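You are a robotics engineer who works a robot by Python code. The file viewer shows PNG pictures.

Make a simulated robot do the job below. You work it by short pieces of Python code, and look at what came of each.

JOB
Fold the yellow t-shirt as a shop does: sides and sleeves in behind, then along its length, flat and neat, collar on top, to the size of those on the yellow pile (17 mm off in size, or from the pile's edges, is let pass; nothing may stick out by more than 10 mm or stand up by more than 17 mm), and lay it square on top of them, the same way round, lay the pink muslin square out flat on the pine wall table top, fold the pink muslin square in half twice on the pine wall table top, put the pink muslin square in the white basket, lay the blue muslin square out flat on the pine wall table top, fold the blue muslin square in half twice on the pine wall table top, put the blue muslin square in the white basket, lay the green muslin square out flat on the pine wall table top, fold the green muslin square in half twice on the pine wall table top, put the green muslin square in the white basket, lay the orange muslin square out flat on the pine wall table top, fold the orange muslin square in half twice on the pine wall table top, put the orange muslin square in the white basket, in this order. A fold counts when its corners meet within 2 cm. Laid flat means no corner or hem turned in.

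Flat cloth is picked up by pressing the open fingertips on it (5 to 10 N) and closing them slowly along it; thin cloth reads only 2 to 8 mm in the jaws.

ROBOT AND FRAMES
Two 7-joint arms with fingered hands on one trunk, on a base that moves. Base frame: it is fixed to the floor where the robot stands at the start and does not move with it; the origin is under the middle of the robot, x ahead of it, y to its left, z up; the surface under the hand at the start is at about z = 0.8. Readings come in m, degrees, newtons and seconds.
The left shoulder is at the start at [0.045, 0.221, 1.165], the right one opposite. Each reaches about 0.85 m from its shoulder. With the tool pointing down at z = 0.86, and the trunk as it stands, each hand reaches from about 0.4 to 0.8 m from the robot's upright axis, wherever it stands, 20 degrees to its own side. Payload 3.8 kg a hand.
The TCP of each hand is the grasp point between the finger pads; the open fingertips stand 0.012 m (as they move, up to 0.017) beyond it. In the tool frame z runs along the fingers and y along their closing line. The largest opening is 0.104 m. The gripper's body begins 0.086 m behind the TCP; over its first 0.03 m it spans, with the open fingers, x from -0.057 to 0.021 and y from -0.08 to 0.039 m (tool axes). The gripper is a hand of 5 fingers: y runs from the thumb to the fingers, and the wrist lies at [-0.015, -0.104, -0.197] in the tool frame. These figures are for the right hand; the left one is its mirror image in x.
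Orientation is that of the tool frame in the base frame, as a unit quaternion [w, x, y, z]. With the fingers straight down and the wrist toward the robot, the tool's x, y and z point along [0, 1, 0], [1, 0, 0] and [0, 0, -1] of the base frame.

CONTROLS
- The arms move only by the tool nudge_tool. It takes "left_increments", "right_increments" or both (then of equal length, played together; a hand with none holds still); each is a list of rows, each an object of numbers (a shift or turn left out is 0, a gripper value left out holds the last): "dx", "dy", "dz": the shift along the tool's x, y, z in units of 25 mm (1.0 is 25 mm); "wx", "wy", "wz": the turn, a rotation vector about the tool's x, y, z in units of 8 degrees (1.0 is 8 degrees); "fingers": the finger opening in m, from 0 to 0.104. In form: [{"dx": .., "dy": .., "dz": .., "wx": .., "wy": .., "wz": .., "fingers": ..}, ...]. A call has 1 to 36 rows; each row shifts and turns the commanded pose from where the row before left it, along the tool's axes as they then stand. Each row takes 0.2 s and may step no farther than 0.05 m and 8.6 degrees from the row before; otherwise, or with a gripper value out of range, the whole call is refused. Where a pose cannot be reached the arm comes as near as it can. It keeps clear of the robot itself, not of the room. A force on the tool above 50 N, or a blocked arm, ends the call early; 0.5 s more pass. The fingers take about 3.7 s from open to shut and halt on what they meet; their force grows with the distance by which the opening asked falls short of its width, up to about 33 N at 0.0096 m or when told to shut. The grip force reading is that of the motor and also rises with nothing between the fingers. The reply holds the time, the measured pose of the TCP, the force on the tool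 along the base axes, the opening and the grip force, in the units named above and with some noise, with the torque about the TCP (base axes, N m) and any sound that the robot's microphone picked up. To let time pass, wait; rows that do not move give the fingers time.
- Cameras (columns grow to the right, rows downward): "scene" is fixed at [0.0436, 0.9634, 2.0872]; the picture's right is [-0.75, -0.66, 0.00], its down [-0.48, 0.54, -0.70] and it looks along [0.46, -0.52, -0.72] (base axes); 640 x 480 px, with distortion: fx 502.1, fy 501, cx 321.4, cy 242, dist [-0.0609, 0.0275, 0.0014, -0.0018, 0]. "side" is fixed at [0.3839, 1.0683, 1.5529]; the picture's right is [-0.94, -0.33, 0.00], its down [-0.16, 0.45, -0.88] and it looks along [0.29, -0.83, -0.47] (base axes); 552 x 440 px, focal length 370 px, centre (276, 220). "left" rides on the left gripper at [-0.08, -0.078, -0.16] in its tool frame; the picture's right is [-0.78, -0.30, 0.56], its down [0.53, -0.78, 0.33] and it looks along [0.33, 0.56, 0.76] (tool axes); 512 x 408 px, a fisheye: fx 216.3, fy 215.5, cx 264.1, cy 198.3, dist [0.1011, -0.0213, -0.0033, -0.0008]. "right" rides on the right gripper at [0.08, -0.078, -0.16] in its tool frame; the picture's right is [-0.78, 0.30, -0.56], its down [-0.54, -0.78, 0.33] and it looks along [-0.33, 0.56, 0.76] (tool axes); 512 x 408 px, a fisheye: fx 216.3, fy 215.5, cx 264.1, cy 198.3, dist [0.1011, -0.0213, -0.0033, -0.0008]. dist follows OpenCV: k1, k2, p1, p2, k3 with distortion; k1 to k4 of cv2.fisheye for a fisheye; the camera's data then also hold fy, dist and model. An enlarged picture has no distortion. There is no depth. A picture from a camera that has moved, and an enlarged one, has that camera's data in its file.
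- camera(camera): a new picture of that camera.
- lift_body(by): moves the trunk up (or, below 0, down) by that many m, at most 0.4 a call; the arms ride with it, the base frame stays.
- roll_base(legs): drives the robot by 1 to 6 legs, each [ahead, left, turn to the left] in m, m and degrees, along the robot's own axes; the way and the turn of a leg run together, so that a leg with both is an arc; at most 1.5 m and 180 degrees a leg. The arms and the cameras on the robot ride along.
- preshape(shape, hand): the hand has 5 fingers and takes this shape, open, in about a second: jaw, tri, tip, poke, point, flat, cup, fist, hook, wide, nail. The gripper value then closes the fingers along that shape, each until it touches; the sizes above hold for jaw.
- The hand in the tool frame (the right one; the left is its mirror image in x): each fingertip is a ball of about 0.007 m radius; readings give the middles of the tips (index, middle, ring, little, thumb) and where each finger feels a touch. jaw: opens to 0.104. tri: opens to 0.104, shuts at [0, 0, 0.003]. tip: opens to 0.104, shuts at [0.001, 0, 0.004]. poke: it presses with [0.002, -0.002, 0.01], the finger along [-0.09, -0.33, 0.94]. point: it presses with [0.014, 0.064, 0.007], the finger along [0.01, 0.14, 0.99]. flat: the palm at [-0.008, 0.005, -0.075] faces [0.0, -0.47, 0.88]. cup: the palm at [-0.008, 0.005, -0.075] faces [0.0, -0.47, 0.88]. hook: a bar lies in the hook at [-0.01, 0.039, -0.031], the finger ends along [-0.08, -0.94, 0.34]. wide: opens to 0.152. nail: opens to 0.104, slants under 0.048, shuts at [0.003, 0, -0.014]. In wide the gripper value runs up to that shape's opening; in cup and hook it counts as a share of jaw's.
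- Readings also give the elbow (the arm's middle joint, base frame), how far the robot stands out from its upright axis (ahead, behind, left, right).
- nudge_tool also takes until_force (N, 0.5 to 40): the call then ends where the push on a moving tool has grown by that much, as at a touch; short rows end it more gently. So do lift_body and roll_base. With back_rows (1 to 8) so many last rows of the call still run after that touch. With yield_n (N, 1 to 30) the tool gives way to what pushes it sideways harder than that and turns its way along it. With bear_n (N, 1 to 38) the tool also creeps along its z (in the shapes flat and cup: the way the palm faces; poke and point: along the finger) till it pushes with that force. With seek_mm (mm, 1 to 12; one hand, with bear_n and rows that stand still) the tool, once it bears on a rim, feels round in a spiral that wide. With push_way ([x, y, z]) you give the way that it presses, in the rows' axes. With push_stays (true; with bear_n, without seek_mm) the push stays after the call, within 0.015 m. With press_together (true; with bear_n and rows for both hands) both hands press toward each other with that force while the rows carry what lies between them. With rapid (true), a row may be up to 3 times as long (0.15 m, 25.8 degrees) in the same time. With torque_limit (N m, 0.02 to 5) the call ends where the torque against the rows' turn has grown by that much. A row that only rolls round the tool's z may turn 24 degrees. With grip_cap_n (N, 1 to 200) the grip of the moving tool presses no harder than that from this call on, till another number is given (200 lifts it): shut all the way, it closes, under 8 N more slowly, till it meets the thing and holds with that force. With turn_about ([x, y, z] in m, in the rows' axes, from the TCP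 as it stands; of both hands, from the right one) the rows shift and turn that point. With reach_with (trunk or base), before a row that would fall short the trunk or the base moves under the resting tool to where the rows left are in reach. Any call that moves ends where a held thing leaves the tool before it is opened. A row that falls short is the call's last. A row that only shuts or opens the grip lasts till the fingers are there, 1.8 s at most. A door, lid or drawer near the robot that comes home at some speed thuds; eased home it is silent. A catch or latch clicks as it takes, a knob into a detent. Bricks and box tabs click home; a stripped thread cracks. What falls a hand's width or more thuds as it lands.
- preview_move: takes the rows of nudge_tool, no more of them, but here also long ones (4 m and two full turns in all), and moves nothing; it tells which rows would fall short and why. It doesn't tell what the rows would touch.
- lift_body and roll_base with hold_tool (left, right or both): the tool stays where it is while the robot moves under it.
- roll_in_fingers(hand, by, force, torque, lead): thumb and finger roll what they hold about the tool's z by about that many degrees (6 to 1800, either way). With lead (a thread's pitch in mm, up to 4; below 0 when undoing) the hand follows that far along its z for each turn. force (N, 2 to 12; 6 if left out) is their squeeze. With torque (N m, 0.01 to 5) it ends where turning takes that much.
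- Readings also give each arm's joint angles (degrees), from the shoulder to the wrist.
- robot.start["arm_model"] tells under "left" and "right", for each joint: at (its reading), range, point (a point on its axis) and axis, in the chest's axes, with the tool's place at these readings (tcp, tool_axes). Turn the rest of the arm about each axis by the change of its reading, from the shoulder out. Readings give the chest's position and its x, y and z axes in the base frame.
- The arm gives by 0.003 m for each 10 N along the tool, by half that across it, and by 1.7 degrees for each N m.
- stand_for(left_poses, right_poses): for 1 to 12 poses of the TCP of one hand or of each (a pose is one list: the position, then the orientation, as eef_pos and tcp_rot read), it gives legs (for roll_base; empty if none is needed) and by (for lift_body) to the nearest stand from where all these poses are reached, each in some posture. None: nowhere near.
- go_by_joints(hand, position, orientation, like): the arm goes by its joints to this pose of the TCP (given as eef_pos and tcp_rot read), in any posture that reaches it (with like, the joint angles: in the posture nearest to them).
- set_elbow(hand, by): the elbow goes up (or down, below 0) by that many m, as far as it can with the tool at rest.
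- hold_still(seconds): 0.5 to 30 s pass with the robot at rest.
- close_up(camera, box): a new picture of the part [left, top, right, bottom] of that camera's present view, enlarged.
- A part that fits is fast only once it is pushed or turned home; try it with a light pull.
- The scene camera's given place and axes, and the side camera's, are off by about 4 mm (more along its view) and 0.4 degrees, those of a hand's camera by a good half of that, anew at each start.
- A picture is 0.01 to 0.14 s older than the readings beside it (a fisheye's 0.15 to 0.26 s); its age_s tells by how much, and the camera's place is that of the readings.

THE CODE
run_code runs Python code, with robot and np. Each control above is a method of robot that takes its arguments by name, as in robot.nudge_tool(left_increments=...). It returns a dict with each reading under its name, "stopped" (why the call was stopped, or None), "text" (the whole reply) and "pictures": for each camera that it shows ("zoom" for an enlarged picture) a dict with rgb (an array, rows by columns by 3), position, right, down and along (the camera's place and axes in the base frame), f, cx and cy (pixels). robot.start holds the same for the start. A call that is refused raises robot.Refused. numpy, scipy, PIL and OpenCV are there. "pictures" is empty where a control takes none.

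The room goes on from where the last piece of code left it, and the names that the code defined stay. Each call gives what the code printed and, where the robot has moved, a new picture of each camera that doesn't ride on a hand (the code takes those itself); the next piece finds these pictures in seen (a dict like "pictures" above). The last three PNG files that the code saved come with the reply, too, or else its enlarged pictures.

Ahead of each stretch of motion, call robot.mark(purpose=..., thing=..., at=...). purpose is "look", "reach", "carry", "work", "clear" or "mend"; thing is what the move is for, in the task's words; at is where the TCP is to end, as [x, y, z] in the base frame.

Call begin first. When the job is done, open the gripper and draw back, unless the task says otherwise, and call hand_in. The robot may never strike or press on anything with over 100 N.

Request:
begin()

```text
The code runs in /workdir/runs/start0.
time: 0.0
left_eef_pos: [0.4407, 0.2917, 1.465]
left_tcp_rot: [0.004, 0.707, 0.707, -0.004]
left_force: [0.0, 0.0, 0.0]
left_ft_torque: [0.0, 0.0, 0.0]
left_width: 0.1036
left_gripper_force: 0.0
left_shape: jaw
left_fingertips: [[-0.0064, 0.0584, 0.0028], [0.0101, 0.0601, 0.0034], [0.0282, 0.0601, -0.0003], [0.0426, 0.0567, -0.0194], [0.0, -0.0595, 0.0022]]
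left_joint angles: [-10.3, 146.3, 61.4, 52.5, 117.8, -102.1, 14.8]
left_elbow: [0.135, 0.3621, 1.4071]
right_eef_pos: [0.4974, -0.0533, 1.4555]
right_tcp_rot: [0.002, 0.709, 0.705, 0.002]
right_force: [0.0, 0.0, 0.0]
right_ft_torque: [0.0, 0.0, 0.0]
right_width: 0.1036
right_gripper_force: 0.1
right_shape: jaw
right_fingertips: [[0.0062, 0.0577, 0.0036], [-0.0106, 0.0583, 0.0034], [-0.028, 0.0589, 0.0001], [-0.0435, 0.0562, -0.019], [0.0006, -0.0598, 0.0024]]
right_joint angles: [155.0, -0.9, -104.0, 26.2, 111.7, -102.5, 27.2]
right_elbow: [0.2049, -0.1878, 1.4091]
trunk travel left (down, up): [-0.242, 0.214]
robot x, y, heading: [0.0005, -0.0019, 0.0]
stands out: [0.57, 0.33, 0.43, 0.3]
chest position: [0.0057, 0.0001, 1.1699]
chest axes: [[0.9926, 0.0, -0.1217], [0.0, 1.0, -0.0001], [0.1217, 0.0001, 0.9926]]
at 0 s; pictures: scene, side
```

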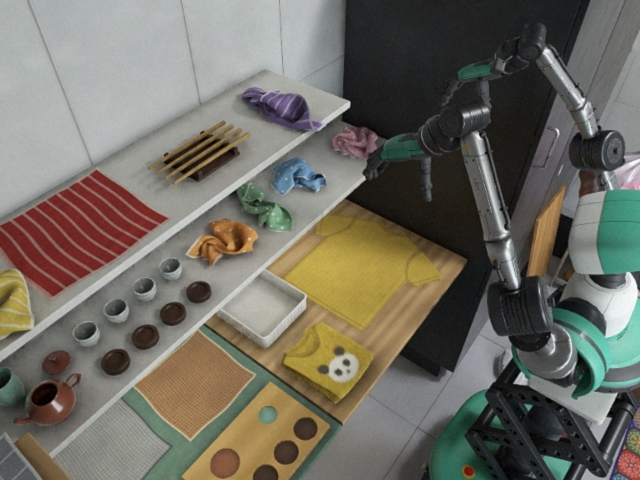

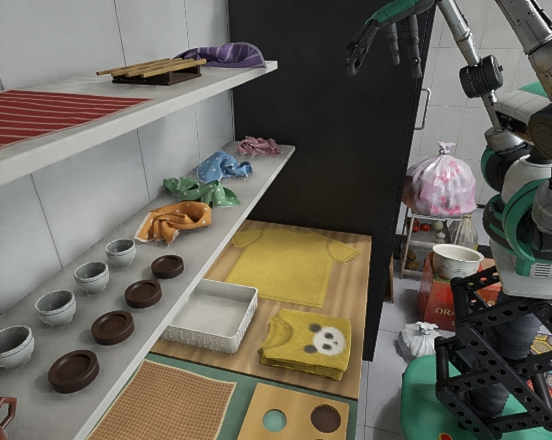

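```python
import numpy as np, cv2, json
from PIL import Image
print(robot.start.keys())
for k,v in robot.start['pictures'].items():
    print(k,{a:(b if a!='rgb' else b.shape) for a,b in v.items()})
print(robot.start['arm_model'])
def save(p,name):
    Image.fromarray(p['rgb'] if isinstance(p,dict) else p).save(name)
r=robot.close_up(camera='scene',box=[200,170,480,440]); z1=r['pictures']['zoom']; save(z1,'z1.png')
print({a:(b if a!='rgb' else b.shape) for a,b in z1.items()})
r=robot.close_up(camera='side',box=[140,200,400,410]); z2=r['pictures']['zoom']; save(z2,'z2.png')
print({a:(b if a!='rgb' else b.shape) for a,b in z2.items()})
print(r['text'])
```

```text
dict_keys(['stopped', 'text', 'time', 'left_eef_pos', 'left_tcp_rot', 'left_force', 'left_ft_torque', 'left_width', 'left_gripper_force', 'left_shape', 'left_fingertips', 'left_joint angles', 'left_elbow', 'right_eef_pos', 'right_tcp_rot', 'right_force', 'right_ft_torque', 'right_width', 'right_gripper_force', 'right_shape', 'right_fingertips', 'right_joint angles', 'right_elbow', 'trunk travel left (down, up)', 'robot x, y, heading', 'stands out', 'chest position', 'chest axes', 'pictures', 'arm_model'])
scene {'position': array([0.0436, 0.9634, 2.0872]), 'right': array([-0.7478, -0.6639,  0.    ]), 'down': array([-0.4765,  0.5368, -0.6963]), 'along': array([ 0.4622, -0.5207, -0.7178]), 'f': 502.1, 'cx': 321.4, 'cy': 242.0, 'fy': 501.0, 'dist': array([-0.0609,  0.0275,  0.0014, -0.0018,  0.    ]), 'model': 'radial', 'age_s': 0.039, 'rgb': (480, 640, 3)}
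right {'position': array([0.4187, 0.0274, 1.6149]), 'right': array([ 0.2899, -0.7777,  0.5577]), 'down': array([-0.7766, -0.5317, -0.3377]), 'along': array([ 0.5592, -0.3353, -0.7582]), 'f': 216.3, 'cx': 264.1, 'cy': 198.3, 'fy': 215.5, 'dist': array([ 0.1011, -0.0213, -0.0033, -0.0008]), 'model': 'fisheye', 'age_s': 0.19, 'rgb': (408, 512, 3)}
left {'position': array([0.3623, 0.2124, 1.6257]), 'right': array([-0.2949, -0.7818, -0.5493]), 'down': array([-0.777 ,  0.5308, -0.3384]), 'along': array([ 0.5562,  0.327 , -0.764 ]), 'f': 216.3, 'cx': 264.1, 'cy': 198.3, 'fy': 215.5, 'dist': array([ 0.1011, -0.0213, -0.0033, -0.0008]), 'model': 'fisheye', 'age_s': 0.176, 'rgb': (408, 512, 3)}
side {'position': array([0.3839, 1.0683, 1.5529]), 'right': array([-0.9445, -0.3284,  0.    ]), 'down': array([-0.1555,  0.4472, -0.8808]), 'along': array([ 0.2892, -0.832 , -0.4735]), 'f': 370.1, 'cx': 276.0, 'cy': 220.0, 'age_s': 0.025, 'rgb': (440, 552, 3)}
{'left': {'at': [-10.33, 146.29, 61.43, 52.46, 117.82, -102.14, 14.76], 'range': [[-66.0, 170.0], [-23.0, 147.0], [-147.0, 147.0], [2.0, 144.0], [-164.0, 164.0], [-115.0, 115.0], [-172.0, 172.0]], 'point': [[0.0397, 0.152, 0.0002], [0.0397, 0.221, 0.0003], [0.0528, 0.2696, 0.072], [0.0997, 0.3614, 0.2509], [0.1491, 0.3623, 0.3481], [0.268, 0.3085, 0.529], [0.3063, 0.308, 0.4894]], 'axis': [[0.0, -1.0, -0.0001], [0.9838, 0.0, -0.1792], [-0.149, -0.5549, -0.8185], [0.8164, 0.3979, -0.4184], [-0.5332, 0.2412, -0.8109], [-0.1849, -0.9686, -0.1665], [-0.695, 0.0091, 0.7189]], 'slides': [False, False, False, False, False, False, False], 'tcp': [0.3958, 0.2913, 0.3462], 'tool_axes': [[0.0018, 0.9999, -0.0109], [0.9925, -0.0005, 0.1224], [0.1224, -0.011, -0.9924]]}, 'right': {'at': [155.0, -0.93, -103.98, 26.24, 111.72, -102.45, 27.19], 'range':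 [[-66.0, 170.0], [-23.0, 147.0], [-147.0, 147.0], [2.0, 144.0], [-164.0, 164.0], [-115.0, 115.0], [-172.0, 172.0]], 'point': [[0.0397, -0.1522, 0.0002], [0.0397, -0.2212, 0.0002], [0.0767, -0.2198, 0.0796], [0.1693, -0.1878, 0.2614], [0.2188, -0.1668, 0.3563], [0.3242, -0.0679, 0.5261], [0.3627, -0.068, 0.4868]], 'axis': [[0.0, -1.0, -0.0001], [0.9064, 0.0, -0.4224], [0.4223, 0.0161, 0.9063], [-0.8812, 0.2415, 0.4063], [0.4726, 0.4435, 0.7615], [0.3227, -0.8912, 0.3187], [0.6988, -0.0027, -0.7153]], 'slides': [False, False, False, False, False, False, False], 'tcp': [0.4531, -0.0533, 0.3439], 'tool_axes': [[0.0047, 1.0, 0.0007], [0.9918, -0.0047, 0.1276], [0.1276, 0.0001, -0.9918]]}}
{'position': array([0.0436, 0.9634, 2.0872]), 'right': array([-0.7478, -0.6639,  0.    ]), 'down': array([-0.4765,  0.5368, -0.6963]), 'along': array([ 0.4622, -0.5207, -0.7178]), 'f': 879.8, 'cx': 286.1, 'cy': 127.5, 'age_s': 0.039, 'rgb': (480, 640, 3)}
{'position': array([0.3839, 1.0683, 1.5529]), 'right': array([-0.9445, -0.3284,  0.    ]), 'down': array([-0.1555,  0.4472, -0.8808]), 'along': array([ 0.2892, -0.832 , -0.4735]), 'f': 775.4, 'cx': 288.6, 'cy': 41.9, 'age_s': 0.025, 'rgb': (440, 552, 3)}
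2.10 times; it has an f, cx and cy of its own
at 0 s; pictures: z1.png, z2.png
```

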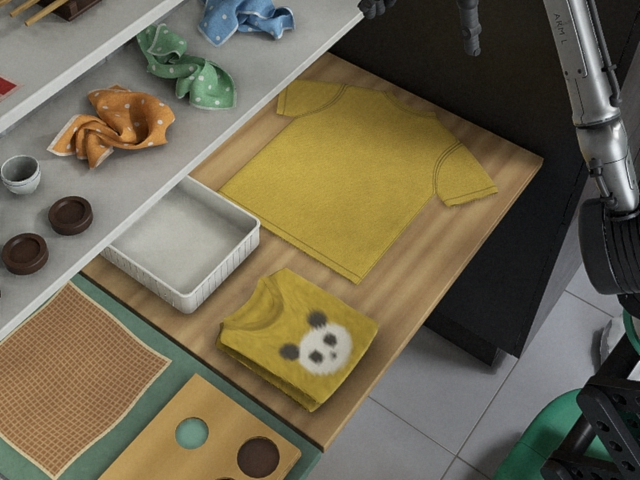

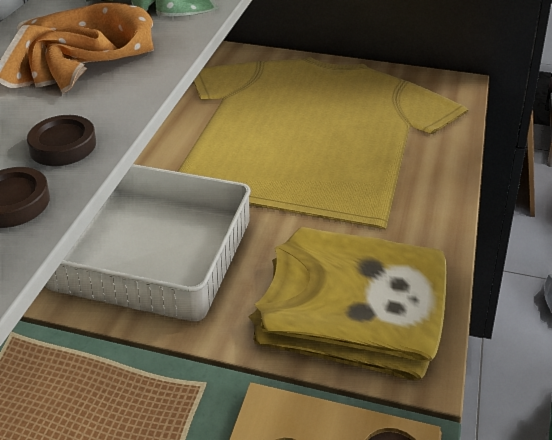

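```python
S=robot.start['pictures']
def up(p,s=2):
    return cv2.resize(p['rgb'],None,fx=s,fy=s,interpolation=cv2.INTER_CUBIC)
save(up(S['left']),'l.png'); save(up(S['right']),'r.png')
```

```text
at 0 s; pictures: l.png, r.png
```

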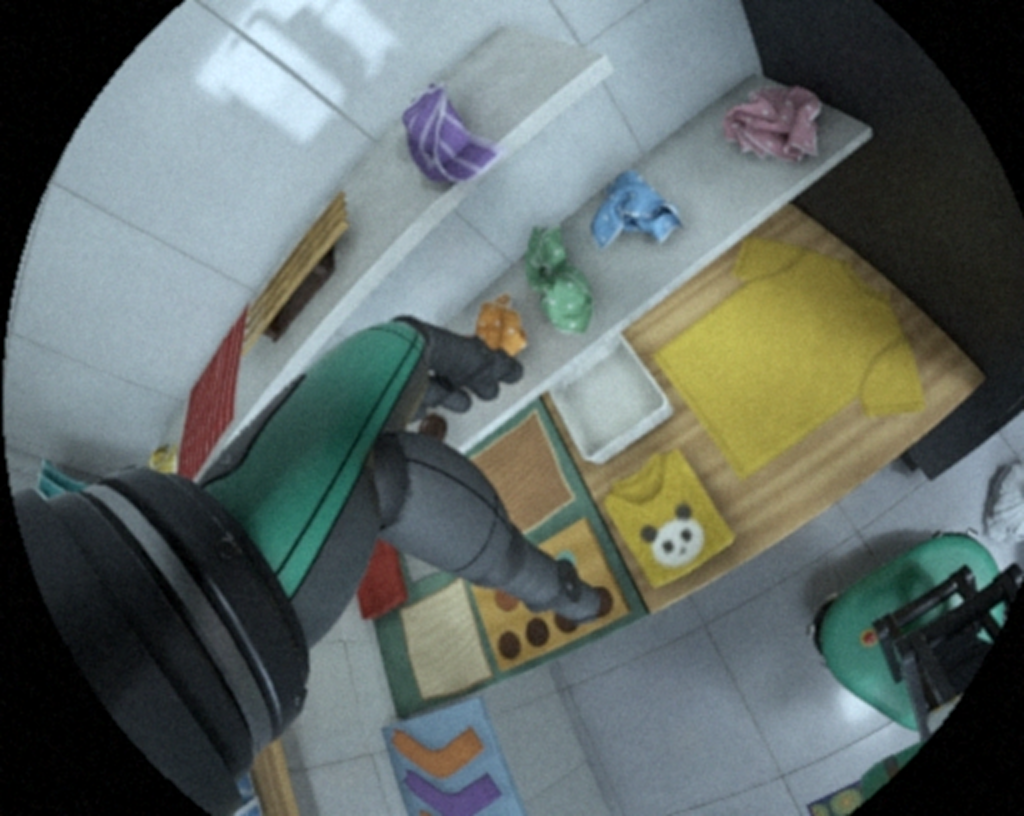

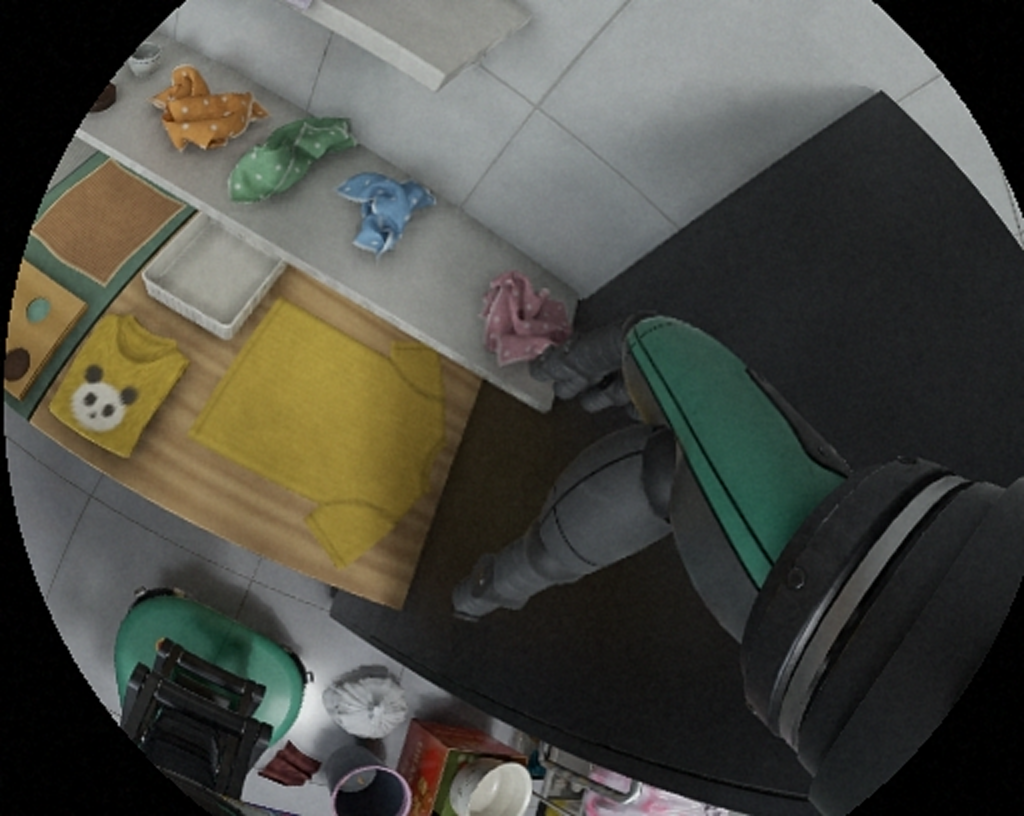

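```python
from scipy.spatial.transform import Rotation as Rot
def camR(p): return np.array([p['right'],p['down'],p['along']],float)
def proj(p,X):
    X=np.asarray(X,float); sh=X.shape[:-1]
    c=(X.reshape(-1,3)-np.asarray(p['position']))@camR(p).T
    fx=p['f']; fy=p.get('fy',fx); m=p.get('model')
    if m=='fisheye':
        r=np.hypot(c[:,0],c[:,1]); th=np.arctan2(r,c[:,2]); k=p['dist']
        td=th*(1+k[0]*th**2+k[1]*th**4+k[2]*th**6+k[3]*th**8)
        td=np.where(th>1.6,10,td)
        x=c[:,0]/np.maximum(r,1e-9)*td; y=c[:,1]/np.maximum(r,1e-9)*td
    else:
        zz=np.where(c[:,2]>1e-3,c[:,2],1e-3)
        x=c[:,0]/zz; y=c[:,1]/zz
        if m=='radial':
            k1,k2,p1,p2,k3=p['dist']; r2=x*x+y*y; g=1+k1*r2+k2*r2**2+k3*r2**3
            x,y=x*g+2*p1*x*y+p2*(r2+2*x*x), y*g+p1*(r2+2*y*y)+2*p2*x*y
    return np.stack([fx*x+p['cx'],fy*y+p['cy']],-1).reshape(sh+(2,))
def ray(p,uv):
    uv=np.asarray(uv,float).reshape(-1,1,2)
    K=np.array([[p['f'],0,p['cx']],[0,p.get('fy',p['f']),p['cy']],[0,0,1.]]); m=p.get('model')
    if m=='fisheye':
        x=(uv[:,0,0]-p['cx'])/p['f']; y=(uv[:,0,1]-p['cy'])/p['fy']; td=np.hypot(x,y); k=p['dist']
        ths=np.linspace(0,1.55,4000); tds=ths*(1+k[0]*ths**2+k[1]*ths**4+k[2]*ths**6+k[3]*ths**8)
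        th=np.interp(td,tds,ths)
        d=np.stack([np.sin(th)*x/np.maximum(td,1e-9),np.sin(th)*y/np.maximum(td,1e-9),np.cos(th)],-1)
    else:
        n=cv2.undistortPoints(uv,K,np.array(p['dist']) if m=='radial' else None).reshape(-1,2)
        d=np.c_[n,np.ones(len(n))]
    d=d@camR(p); d/=np.linalg.norm(d,axis=1,keepdims=True)
    return d if len(d)>1 else d[0]
def onz(p,uv,z):
    d=ray(p,uv); o=np.asarray(p['position'])
    t=(z-o[2])/d[...,2]
    return o+d*np.asarray(t)[...,None]
def tri(*obs):
    A=np.zeros((3,3));b=np.zeros(3)
    for p,uv in obs:
        d=ray(p,uv);M=np.eye(3)-np.outer(d,d);A+=M;b+=M@np.asarray(p['position'])
    X=np.linalg.solve(A,b)
    return X,[np.round(proj(p,X)-np.array(uv),1) for p,uv in obs]
def ortho(p,z,xr=(0.25,1.0),yr=(-0.55,0.45),res=0.001,grid=0.05,label=True):
    # picture: up = +x, left = +y
    xs=np.arange(xr[1],xr[0],-res); ys=np.arange(yr[1],yr[0],-res)
    Y,X=np.meshgrid(ys,xs)
    uv=proj(p,np.stack([X,Y,np.full_like(X,z)],-1)).astype(np.float32)
    im=cv2.remap(p['rgb'],uv[...,0],uv[...,1],cv2.INTER_CUBIC)
    im=np.ascontiguousarray(im)
    if grid:
        ov=im.copy()
        for x in np.arange(np.ceil(xr[0]/grid)*grid,xr[1]+1e-9,grid):
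            v=int(round((xr[1]-x)/res)); cv2.line(ov,(0,v),(im.shape[1],v),(0,255,255),1)
        for y in np.arange(np.ceil(yr[0]/grid)*grid,yr[1]+1e-9,grid):
            u=int(round((yr[1]-y)/res)); cv2.line(ov,(u,0),(u,im.shape[0]),(0,255,255),1)
        im=cv2.addWeighted(ov,0.3,im,0.7,0)
        for x in np.arange(np.ceil(xr[0]/grid)*grid,xr[1]+1e-9,grid):
            v=int(round((xr[1]-x)/res)); cv2.putText(im,'%.2f'%x,(2,v-2),0,0.4,(255,255,255),1)
        for y in np.arange(np.ceil(yr[0]/grid)*grid,yr[1]+1e-9,grid):
            u=int(round((yr[1]-y)/res)); cv2.putText(im,'%.2f'%y,(u+1,12),0,0.38,(255,255,255),1)
    return im
np.set_printoptions(precision=4,suppress=True,linewidth=160)
# triangulate
print('table corner near right',tri((z1,(543,158)),(z2,(489,75)),(S['left'],(984/2,378/2)),(S['right'],(401/2,609/2))))
print('table corner near left',tri((z1,(324,447)),(z2,(461,417)),(S['left'],(650/2,611/2))))
print('hem near',tri((z1,(360,284)),(z2,(387,228)),(S['left'],(745/2,478/2)),(S['right'],(189/2,435/2))))
print('hem far',tri((z1,(218,191)),(S['left'],(655/2,356/2)),(S['right'],(279/2,298/2))))
print('sleeve near top',tri((z1,(498,191)),(z2,(468,110)),(S['left'],(923/2,409/2)),(S['right'],(340/2,568/2))))
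print('sleeve near bot',tri((z1,(448,206)),(z2,(426,133)),(S['left'],(866/2,415/2)),(S['right'],(305/2,520/2))))
print('sleeve far bot',tri((z1,(277,113)),(z2,(201,99)),(S['left'],(734/2,274/2)),(S['right'],(392/2,341/2))))
print('shelf corner',tri((S['scene'],(380,155)),(S['side'],(295,146)),(S['left'],(872/2,129/2)),(S['right'],(552/2,400/2))))
print('upper shelf corner',tri((S['scene'],(350,101)),(S['side'],(277,61)),(S['left'],(606/2,55/2)),(S['right'],(444/2,76/2))))
print('basket corner',tri((z1,(259,222)),(z2,(249,186)),(S['left'],(670/2,405/2)),(S['right'],(228/2,328/2))))
save(ortho(S['scene'],0.8),'o1.png');save(ortho(S['right'],0.8),'o2.png');save(ortho(S['left'],0.8),'o3.png')
```

```text
table corner near right (array([ 0.4455, -0.2454,  0.8022]), [array([-2.7, -3. ]), array([-3. ,  0.8]), array([-0.1,  0.9]), array([-0.4,  2.8])])
table corner near left (array([0.3899, 0.4907, 0.7959]), [array([-1.7, -2.5]), array([-2.7,  0.8]), array([0.8, 1.6])])
hem near (array([0.5348, 0.2268, 0.8009]), [array([-4.1, -3.8]), array([-4.1, -1. ]), array([-0.7,  1.2]), array([-0.7,  4. ])])
hem far (array([0.8519, 0.2514, 0.82  ]), [array([-2. , -2.4]), array([-0.5, -0.1]), array([-0.7,  1.8])])
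sleeve near top (array([ 0.4668, -0.1122,  0.8025]), [array([-3.4, -2.9]), array([-3.2,  0.3]), array([0.1, 1.1]), array([-0.5,  3. ])])
sleeve near bot (array([ 0.5179, -0.0197,  0.8015]), [array([-3.4, -3.2]), array([0.3, 1. ]), array([-0.4,  0.7]), array([0. , 2.1])])
sleeve far bot (array([0.9194, 0.0116, 0.8079]), [array([-2. , -3.6]), array([-1.2, -1. ]), array([-0.9,  0.9]), array([-0.5,  2.6])])
shelf corner (array([ 0.7717, -0.2035,  1.1397]), [array([12.2, -9.3]), array([-5.1,  2.2]), array([-6.5,  2.9]), array([-6.1,  1.4])])
upper shelf corner (array([0.7143, 0.1087, 1.4635]), [array([-1.3, -1.4]), array([0.2, 0.2]), array([ 2.8, -0.7]), array([-3. , -0.4])])
basket corner (array([0.7203, 0.2748, 0.8605]), [array([-0.6, -2.6]), array([-1.2,  0.7]), array([-1.1, -0.6]), array([-1. ,  2.5])])
at 0 s; pictures: o1.png, o2.png, o3.png
```

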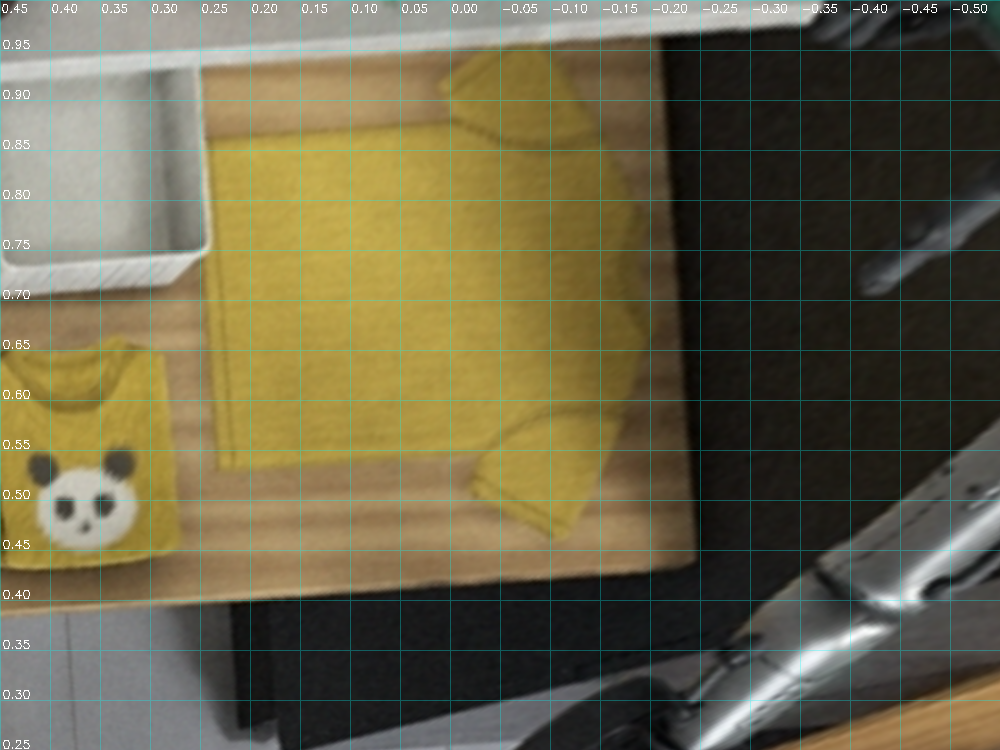

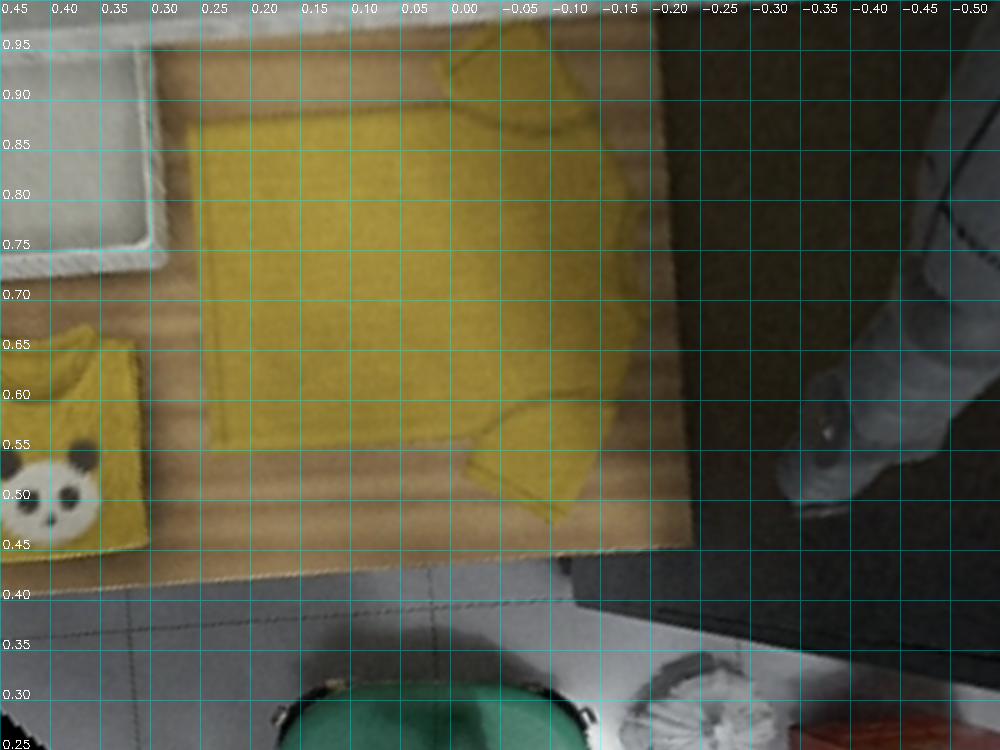

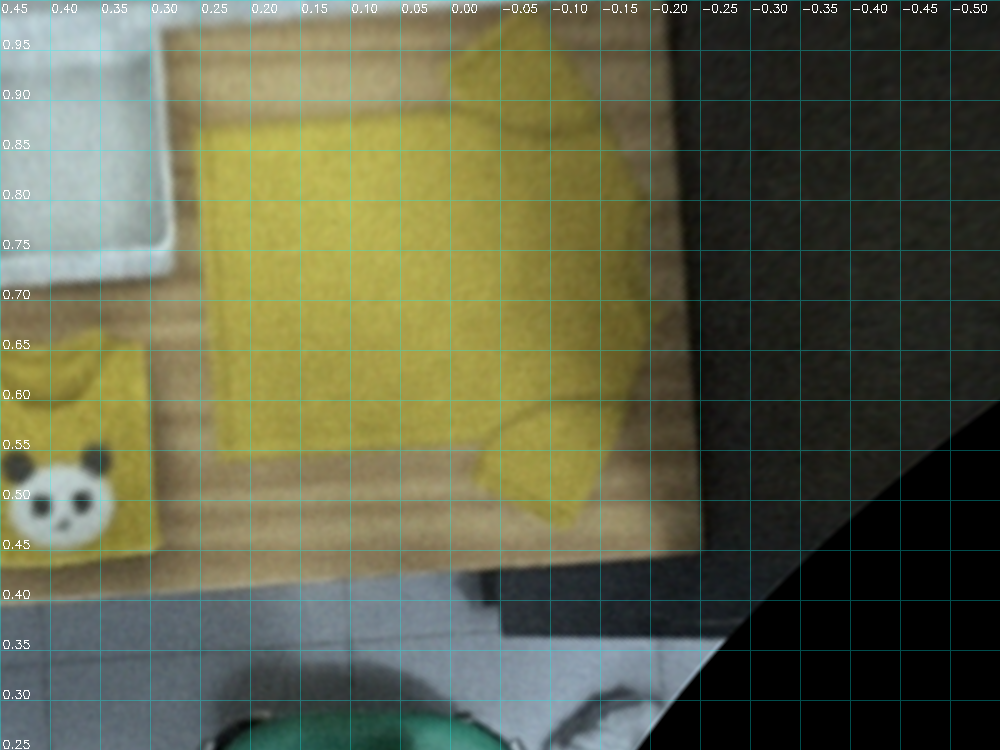

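```python
def zoom(cam,X=None,half=60,box=None,p=None):
    if box is None:
        p=p or robot.camera(camera=cam)['pictures'][cam]
        u,v=proj(p,np.array(X,float)); H,W=p['rgb'].shape[:2]
        hw=half; hh=half*H/W
        u=np.clip(u,hw,W-hw); v=np.clip(v,hh,H-hh)
        box=[int(u-hw),int(v-hh),int(u+hw),int(v+hh)]
    return robot.close_up(camera=cam,box=box)['pictures']['zoom']
Zp={c:zoom(c,[0.55,0.39,0.82],h) for c,h in [('scene',75),('side',65),('left',60),('right',60)]}
save(up(Zp['scene'],1.5),'a.png');save(up(Zp['side'],2),'b.png');save(np.hstack([up(Zp['left'],1.5),up(Zp['right'],1.5)]),'c.png')
```

```text
at 0 s; pictures: a.png, b.png, c.png
```

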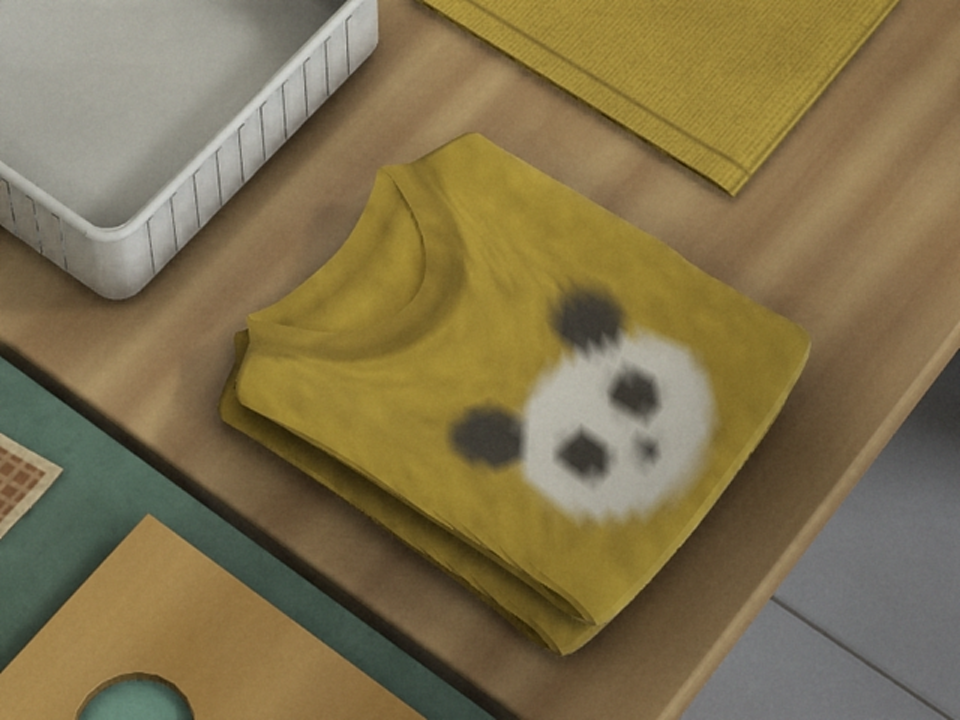

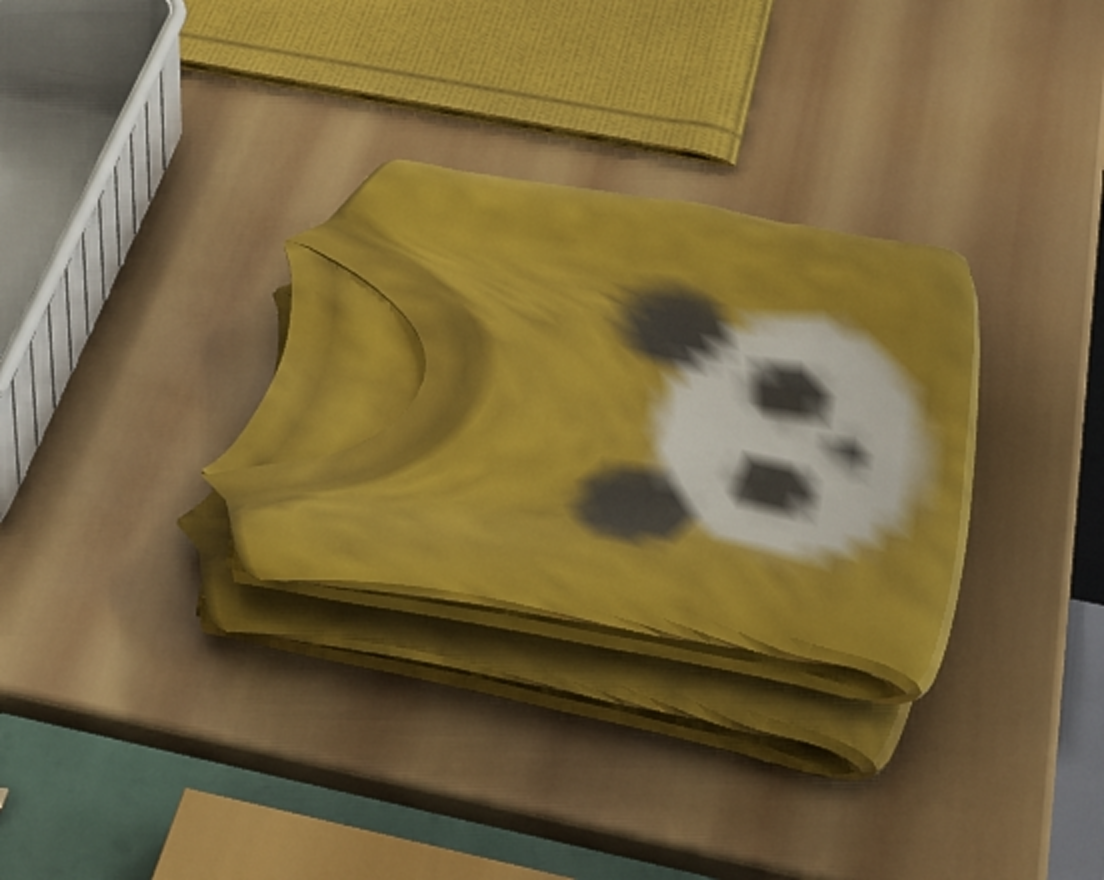

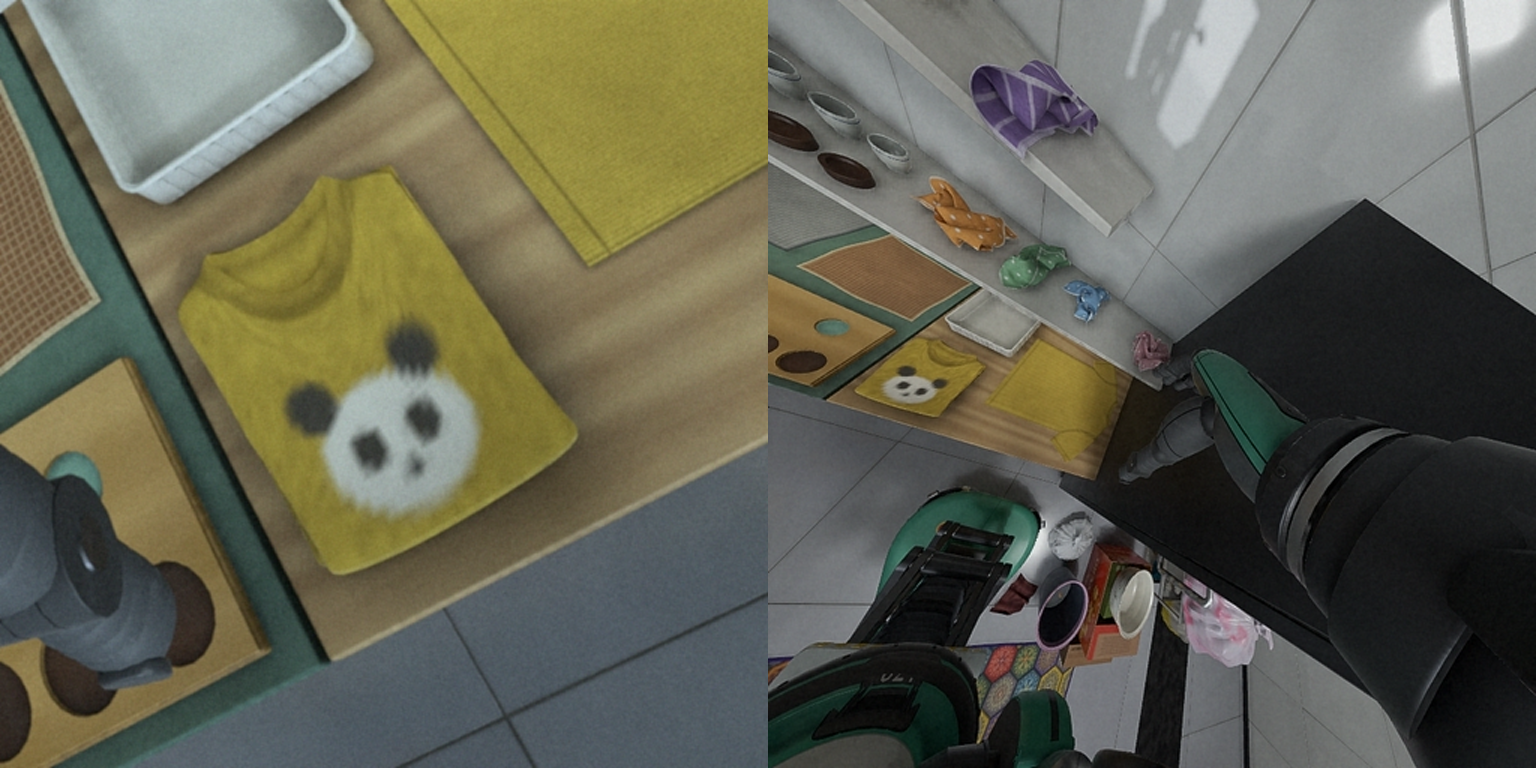

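```python
a,b,c=Zp['scene'],Zp['side'],Zp['left']
def T(name,*o):
    X,res=tri(*o); print(name,X,res); return X
def sc(uv,s): return ((uv[0]+0.5)/s-0.5,(uv[1]+0.5)/s-0.5)
obsP={
'nose':[(646,450),(848,452),(416,466)],
'eyeR':[(634,392),(790,392),(423,420)],
'eyeL':[(583,455),(773,484),(369,451)],
'colR':[(381,168),(287,241),(322,177)],
'colL':[(247,317),(202,472),(206,255)],
'shR':[(474,132),(392,160),(391,167)],
'shL':[(238,400),(234,575),(180,310)],
'botR':[(809,334),(966,256),(578,433)],
'botL':[(597,626),(922,697),(330,574)],
'hem':[(736,196),(735,164),(589,267)],
}
for k,v in obsP.items(): T(k,(a,sc(v[0],1.5)),(b,sc(v[1],2)),(c,sc(v[2],1.5)))
Zs={c:zoom(c,[0.72,0.03,0.8],h) for c,h in [('scene',115),('side',85),('left',85),('right',85)]}
save(up(Zs['scene'],2),'a.png');save(up(Zs['side'],2),'b.png');save(np.hstack([up(Zs['left'],1.5),up(Zs['right'],1.5)]),'c.png')
```

```text
nose [0.4644 0.3787 0.8334] [array([-2.2, -5.4]), array([-1.9,  2.6]), array([2.3, 4.3])]
eyeR [0.4859 0.3614 0.8348] [array([-2.4, -4.4]), array([-2.1,  1.5]), array([2.5, 4.2])]
eyeL [0.4826 0.4002 0.8358] [array([-2.3, -5.2]), array([-1.9,  2.4]), array([2.2, 4.2])]
colR [0.6539 0.3457 0.8299] [array([-2.4, -5.1]), array([-0.7,  1.8]), array([1.9, 3.3])]
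colL [0.6449 0.4451 0.8292] [array([-2.4, -5.7]), array([-1.2,  2.2]), array([1.8, 3.5])]
shR [0.6339 0.3019 0.8331] [array([-2.2, -6.5]), array([-2.6,  1.8]), array([2.7, 5.1])]
shL [0.6194 0.4789 0.83  ] [array([-4.7, -7. ]), array([2.7, 4. ]), array([1.7, 2.6])]
botR [0.4452 0.2861 0.8351] [array([-1.7, -4.3]), array([-2.9,  1.6]), array([2.8, 4.8])]
botL [0.4285 0.4567 0.8318] [array([-4.3, -5. ]), array([-2. ,  1.6]), array([3.2, 5.2])]
hem [0.5299 0.2315 0.8023] [array([-3.9, -5.4]), array([-0.8,  1.9]), array([3.4, 4.5])]
at 0 s; pictures: a.png, b.png, c.png
```

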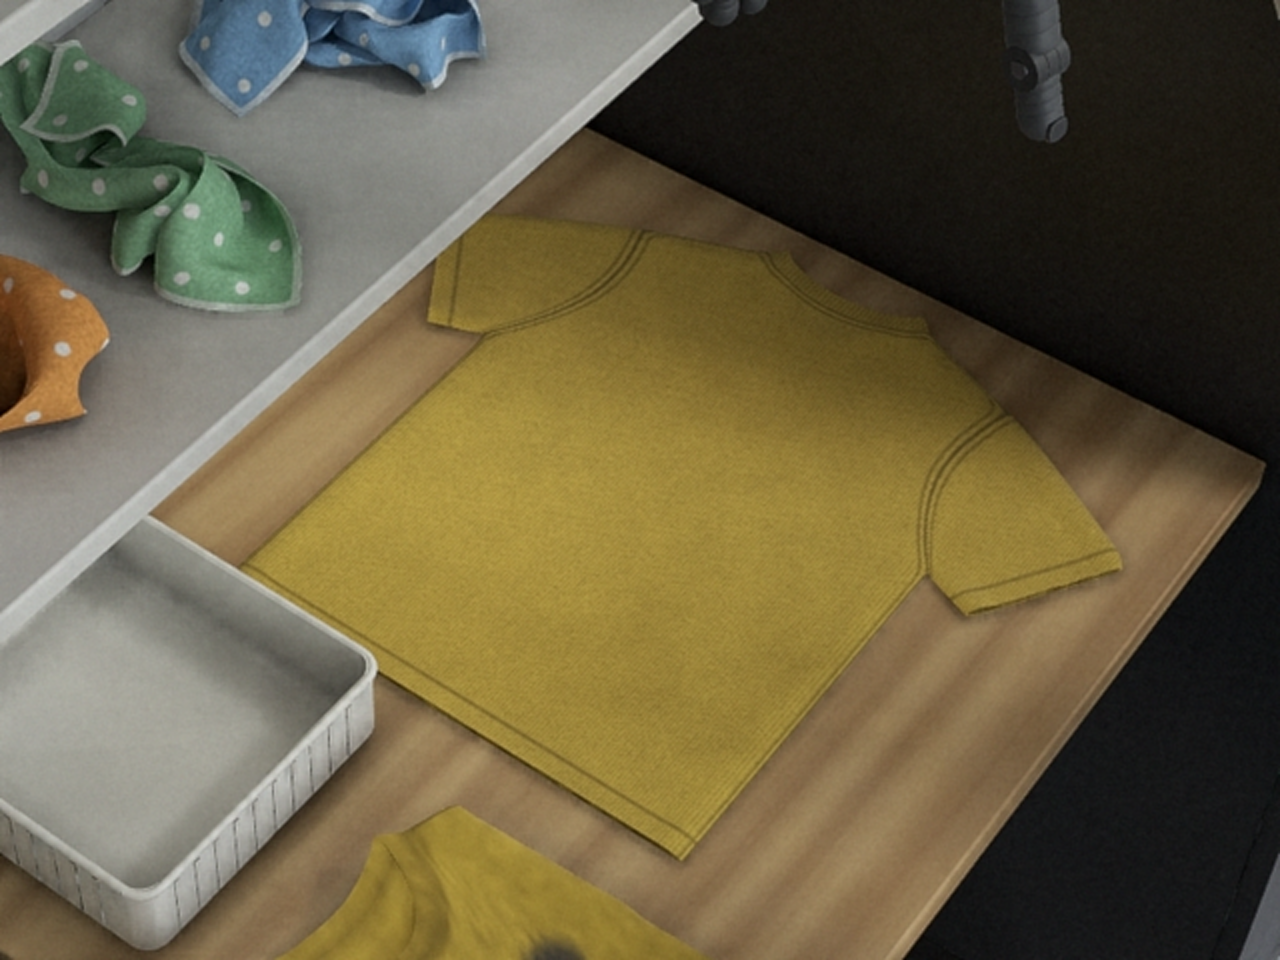

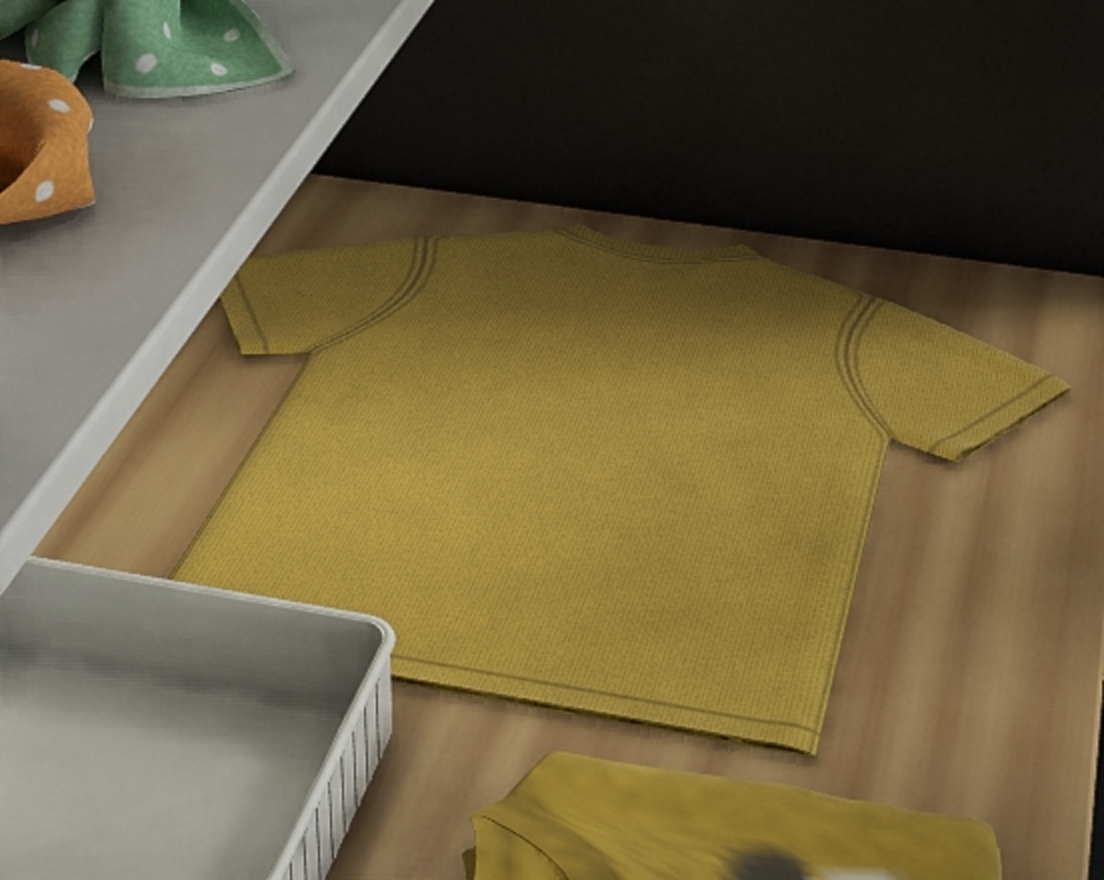

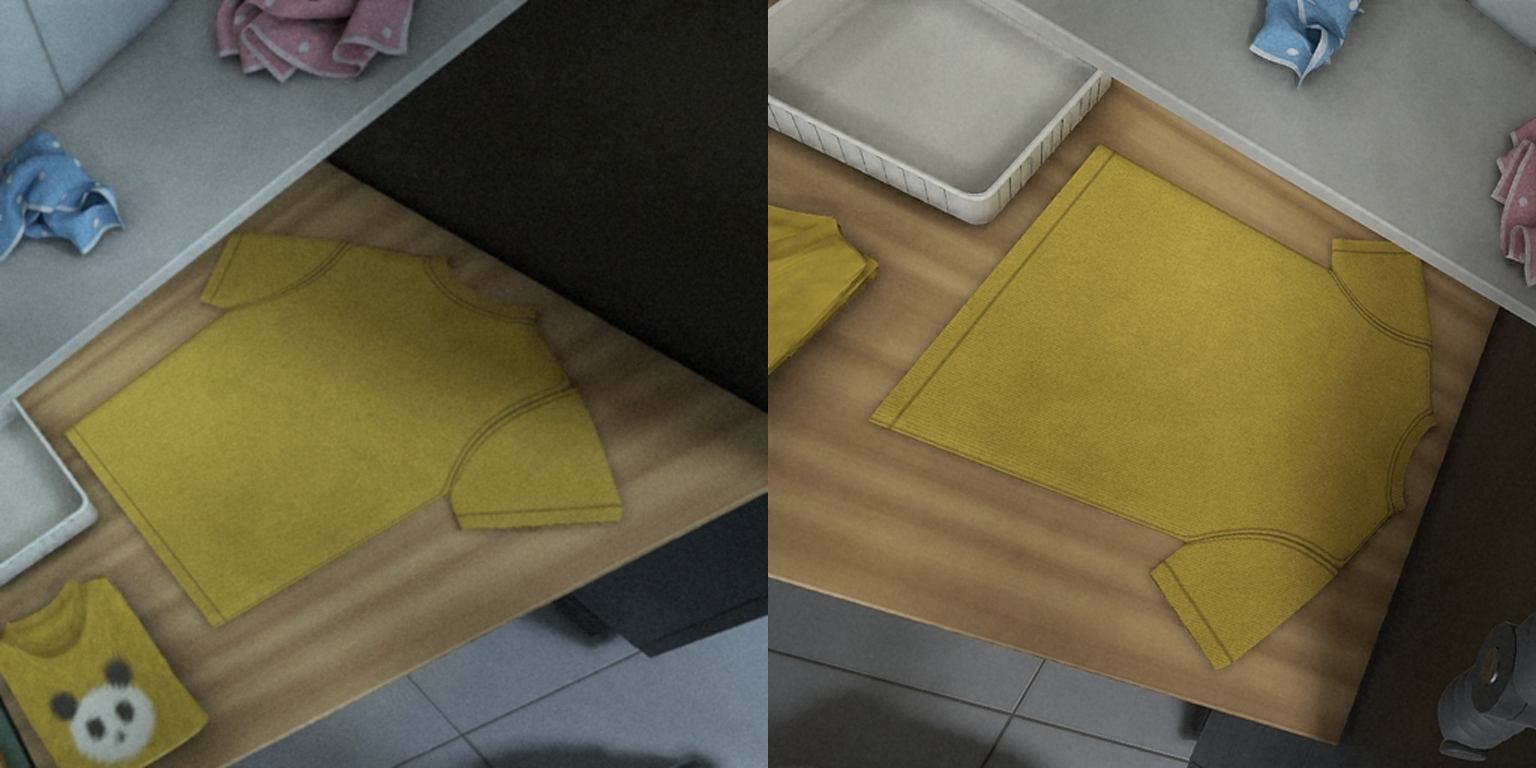

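```python
Zm={}
Zm['scene']=zoom('scene',box=[180,110,400,275])
Zm['side']=zoom('side',box=[125,115,305,258])
Zm['left']=zoom('left',box=[230,25,445,196])
Zm['right']=zoom('right',box=[90,40,295,203])
save(up(Zm['scene'],2),'a.png');save(up(Zm['side'],2),'b.png');save(np.hstack([up(Zm['left'],1.8),up(Zm['right'],1.8)]),'c.png')
```

```text
at 0 s; pictures: a.png, b.png, c.png
```

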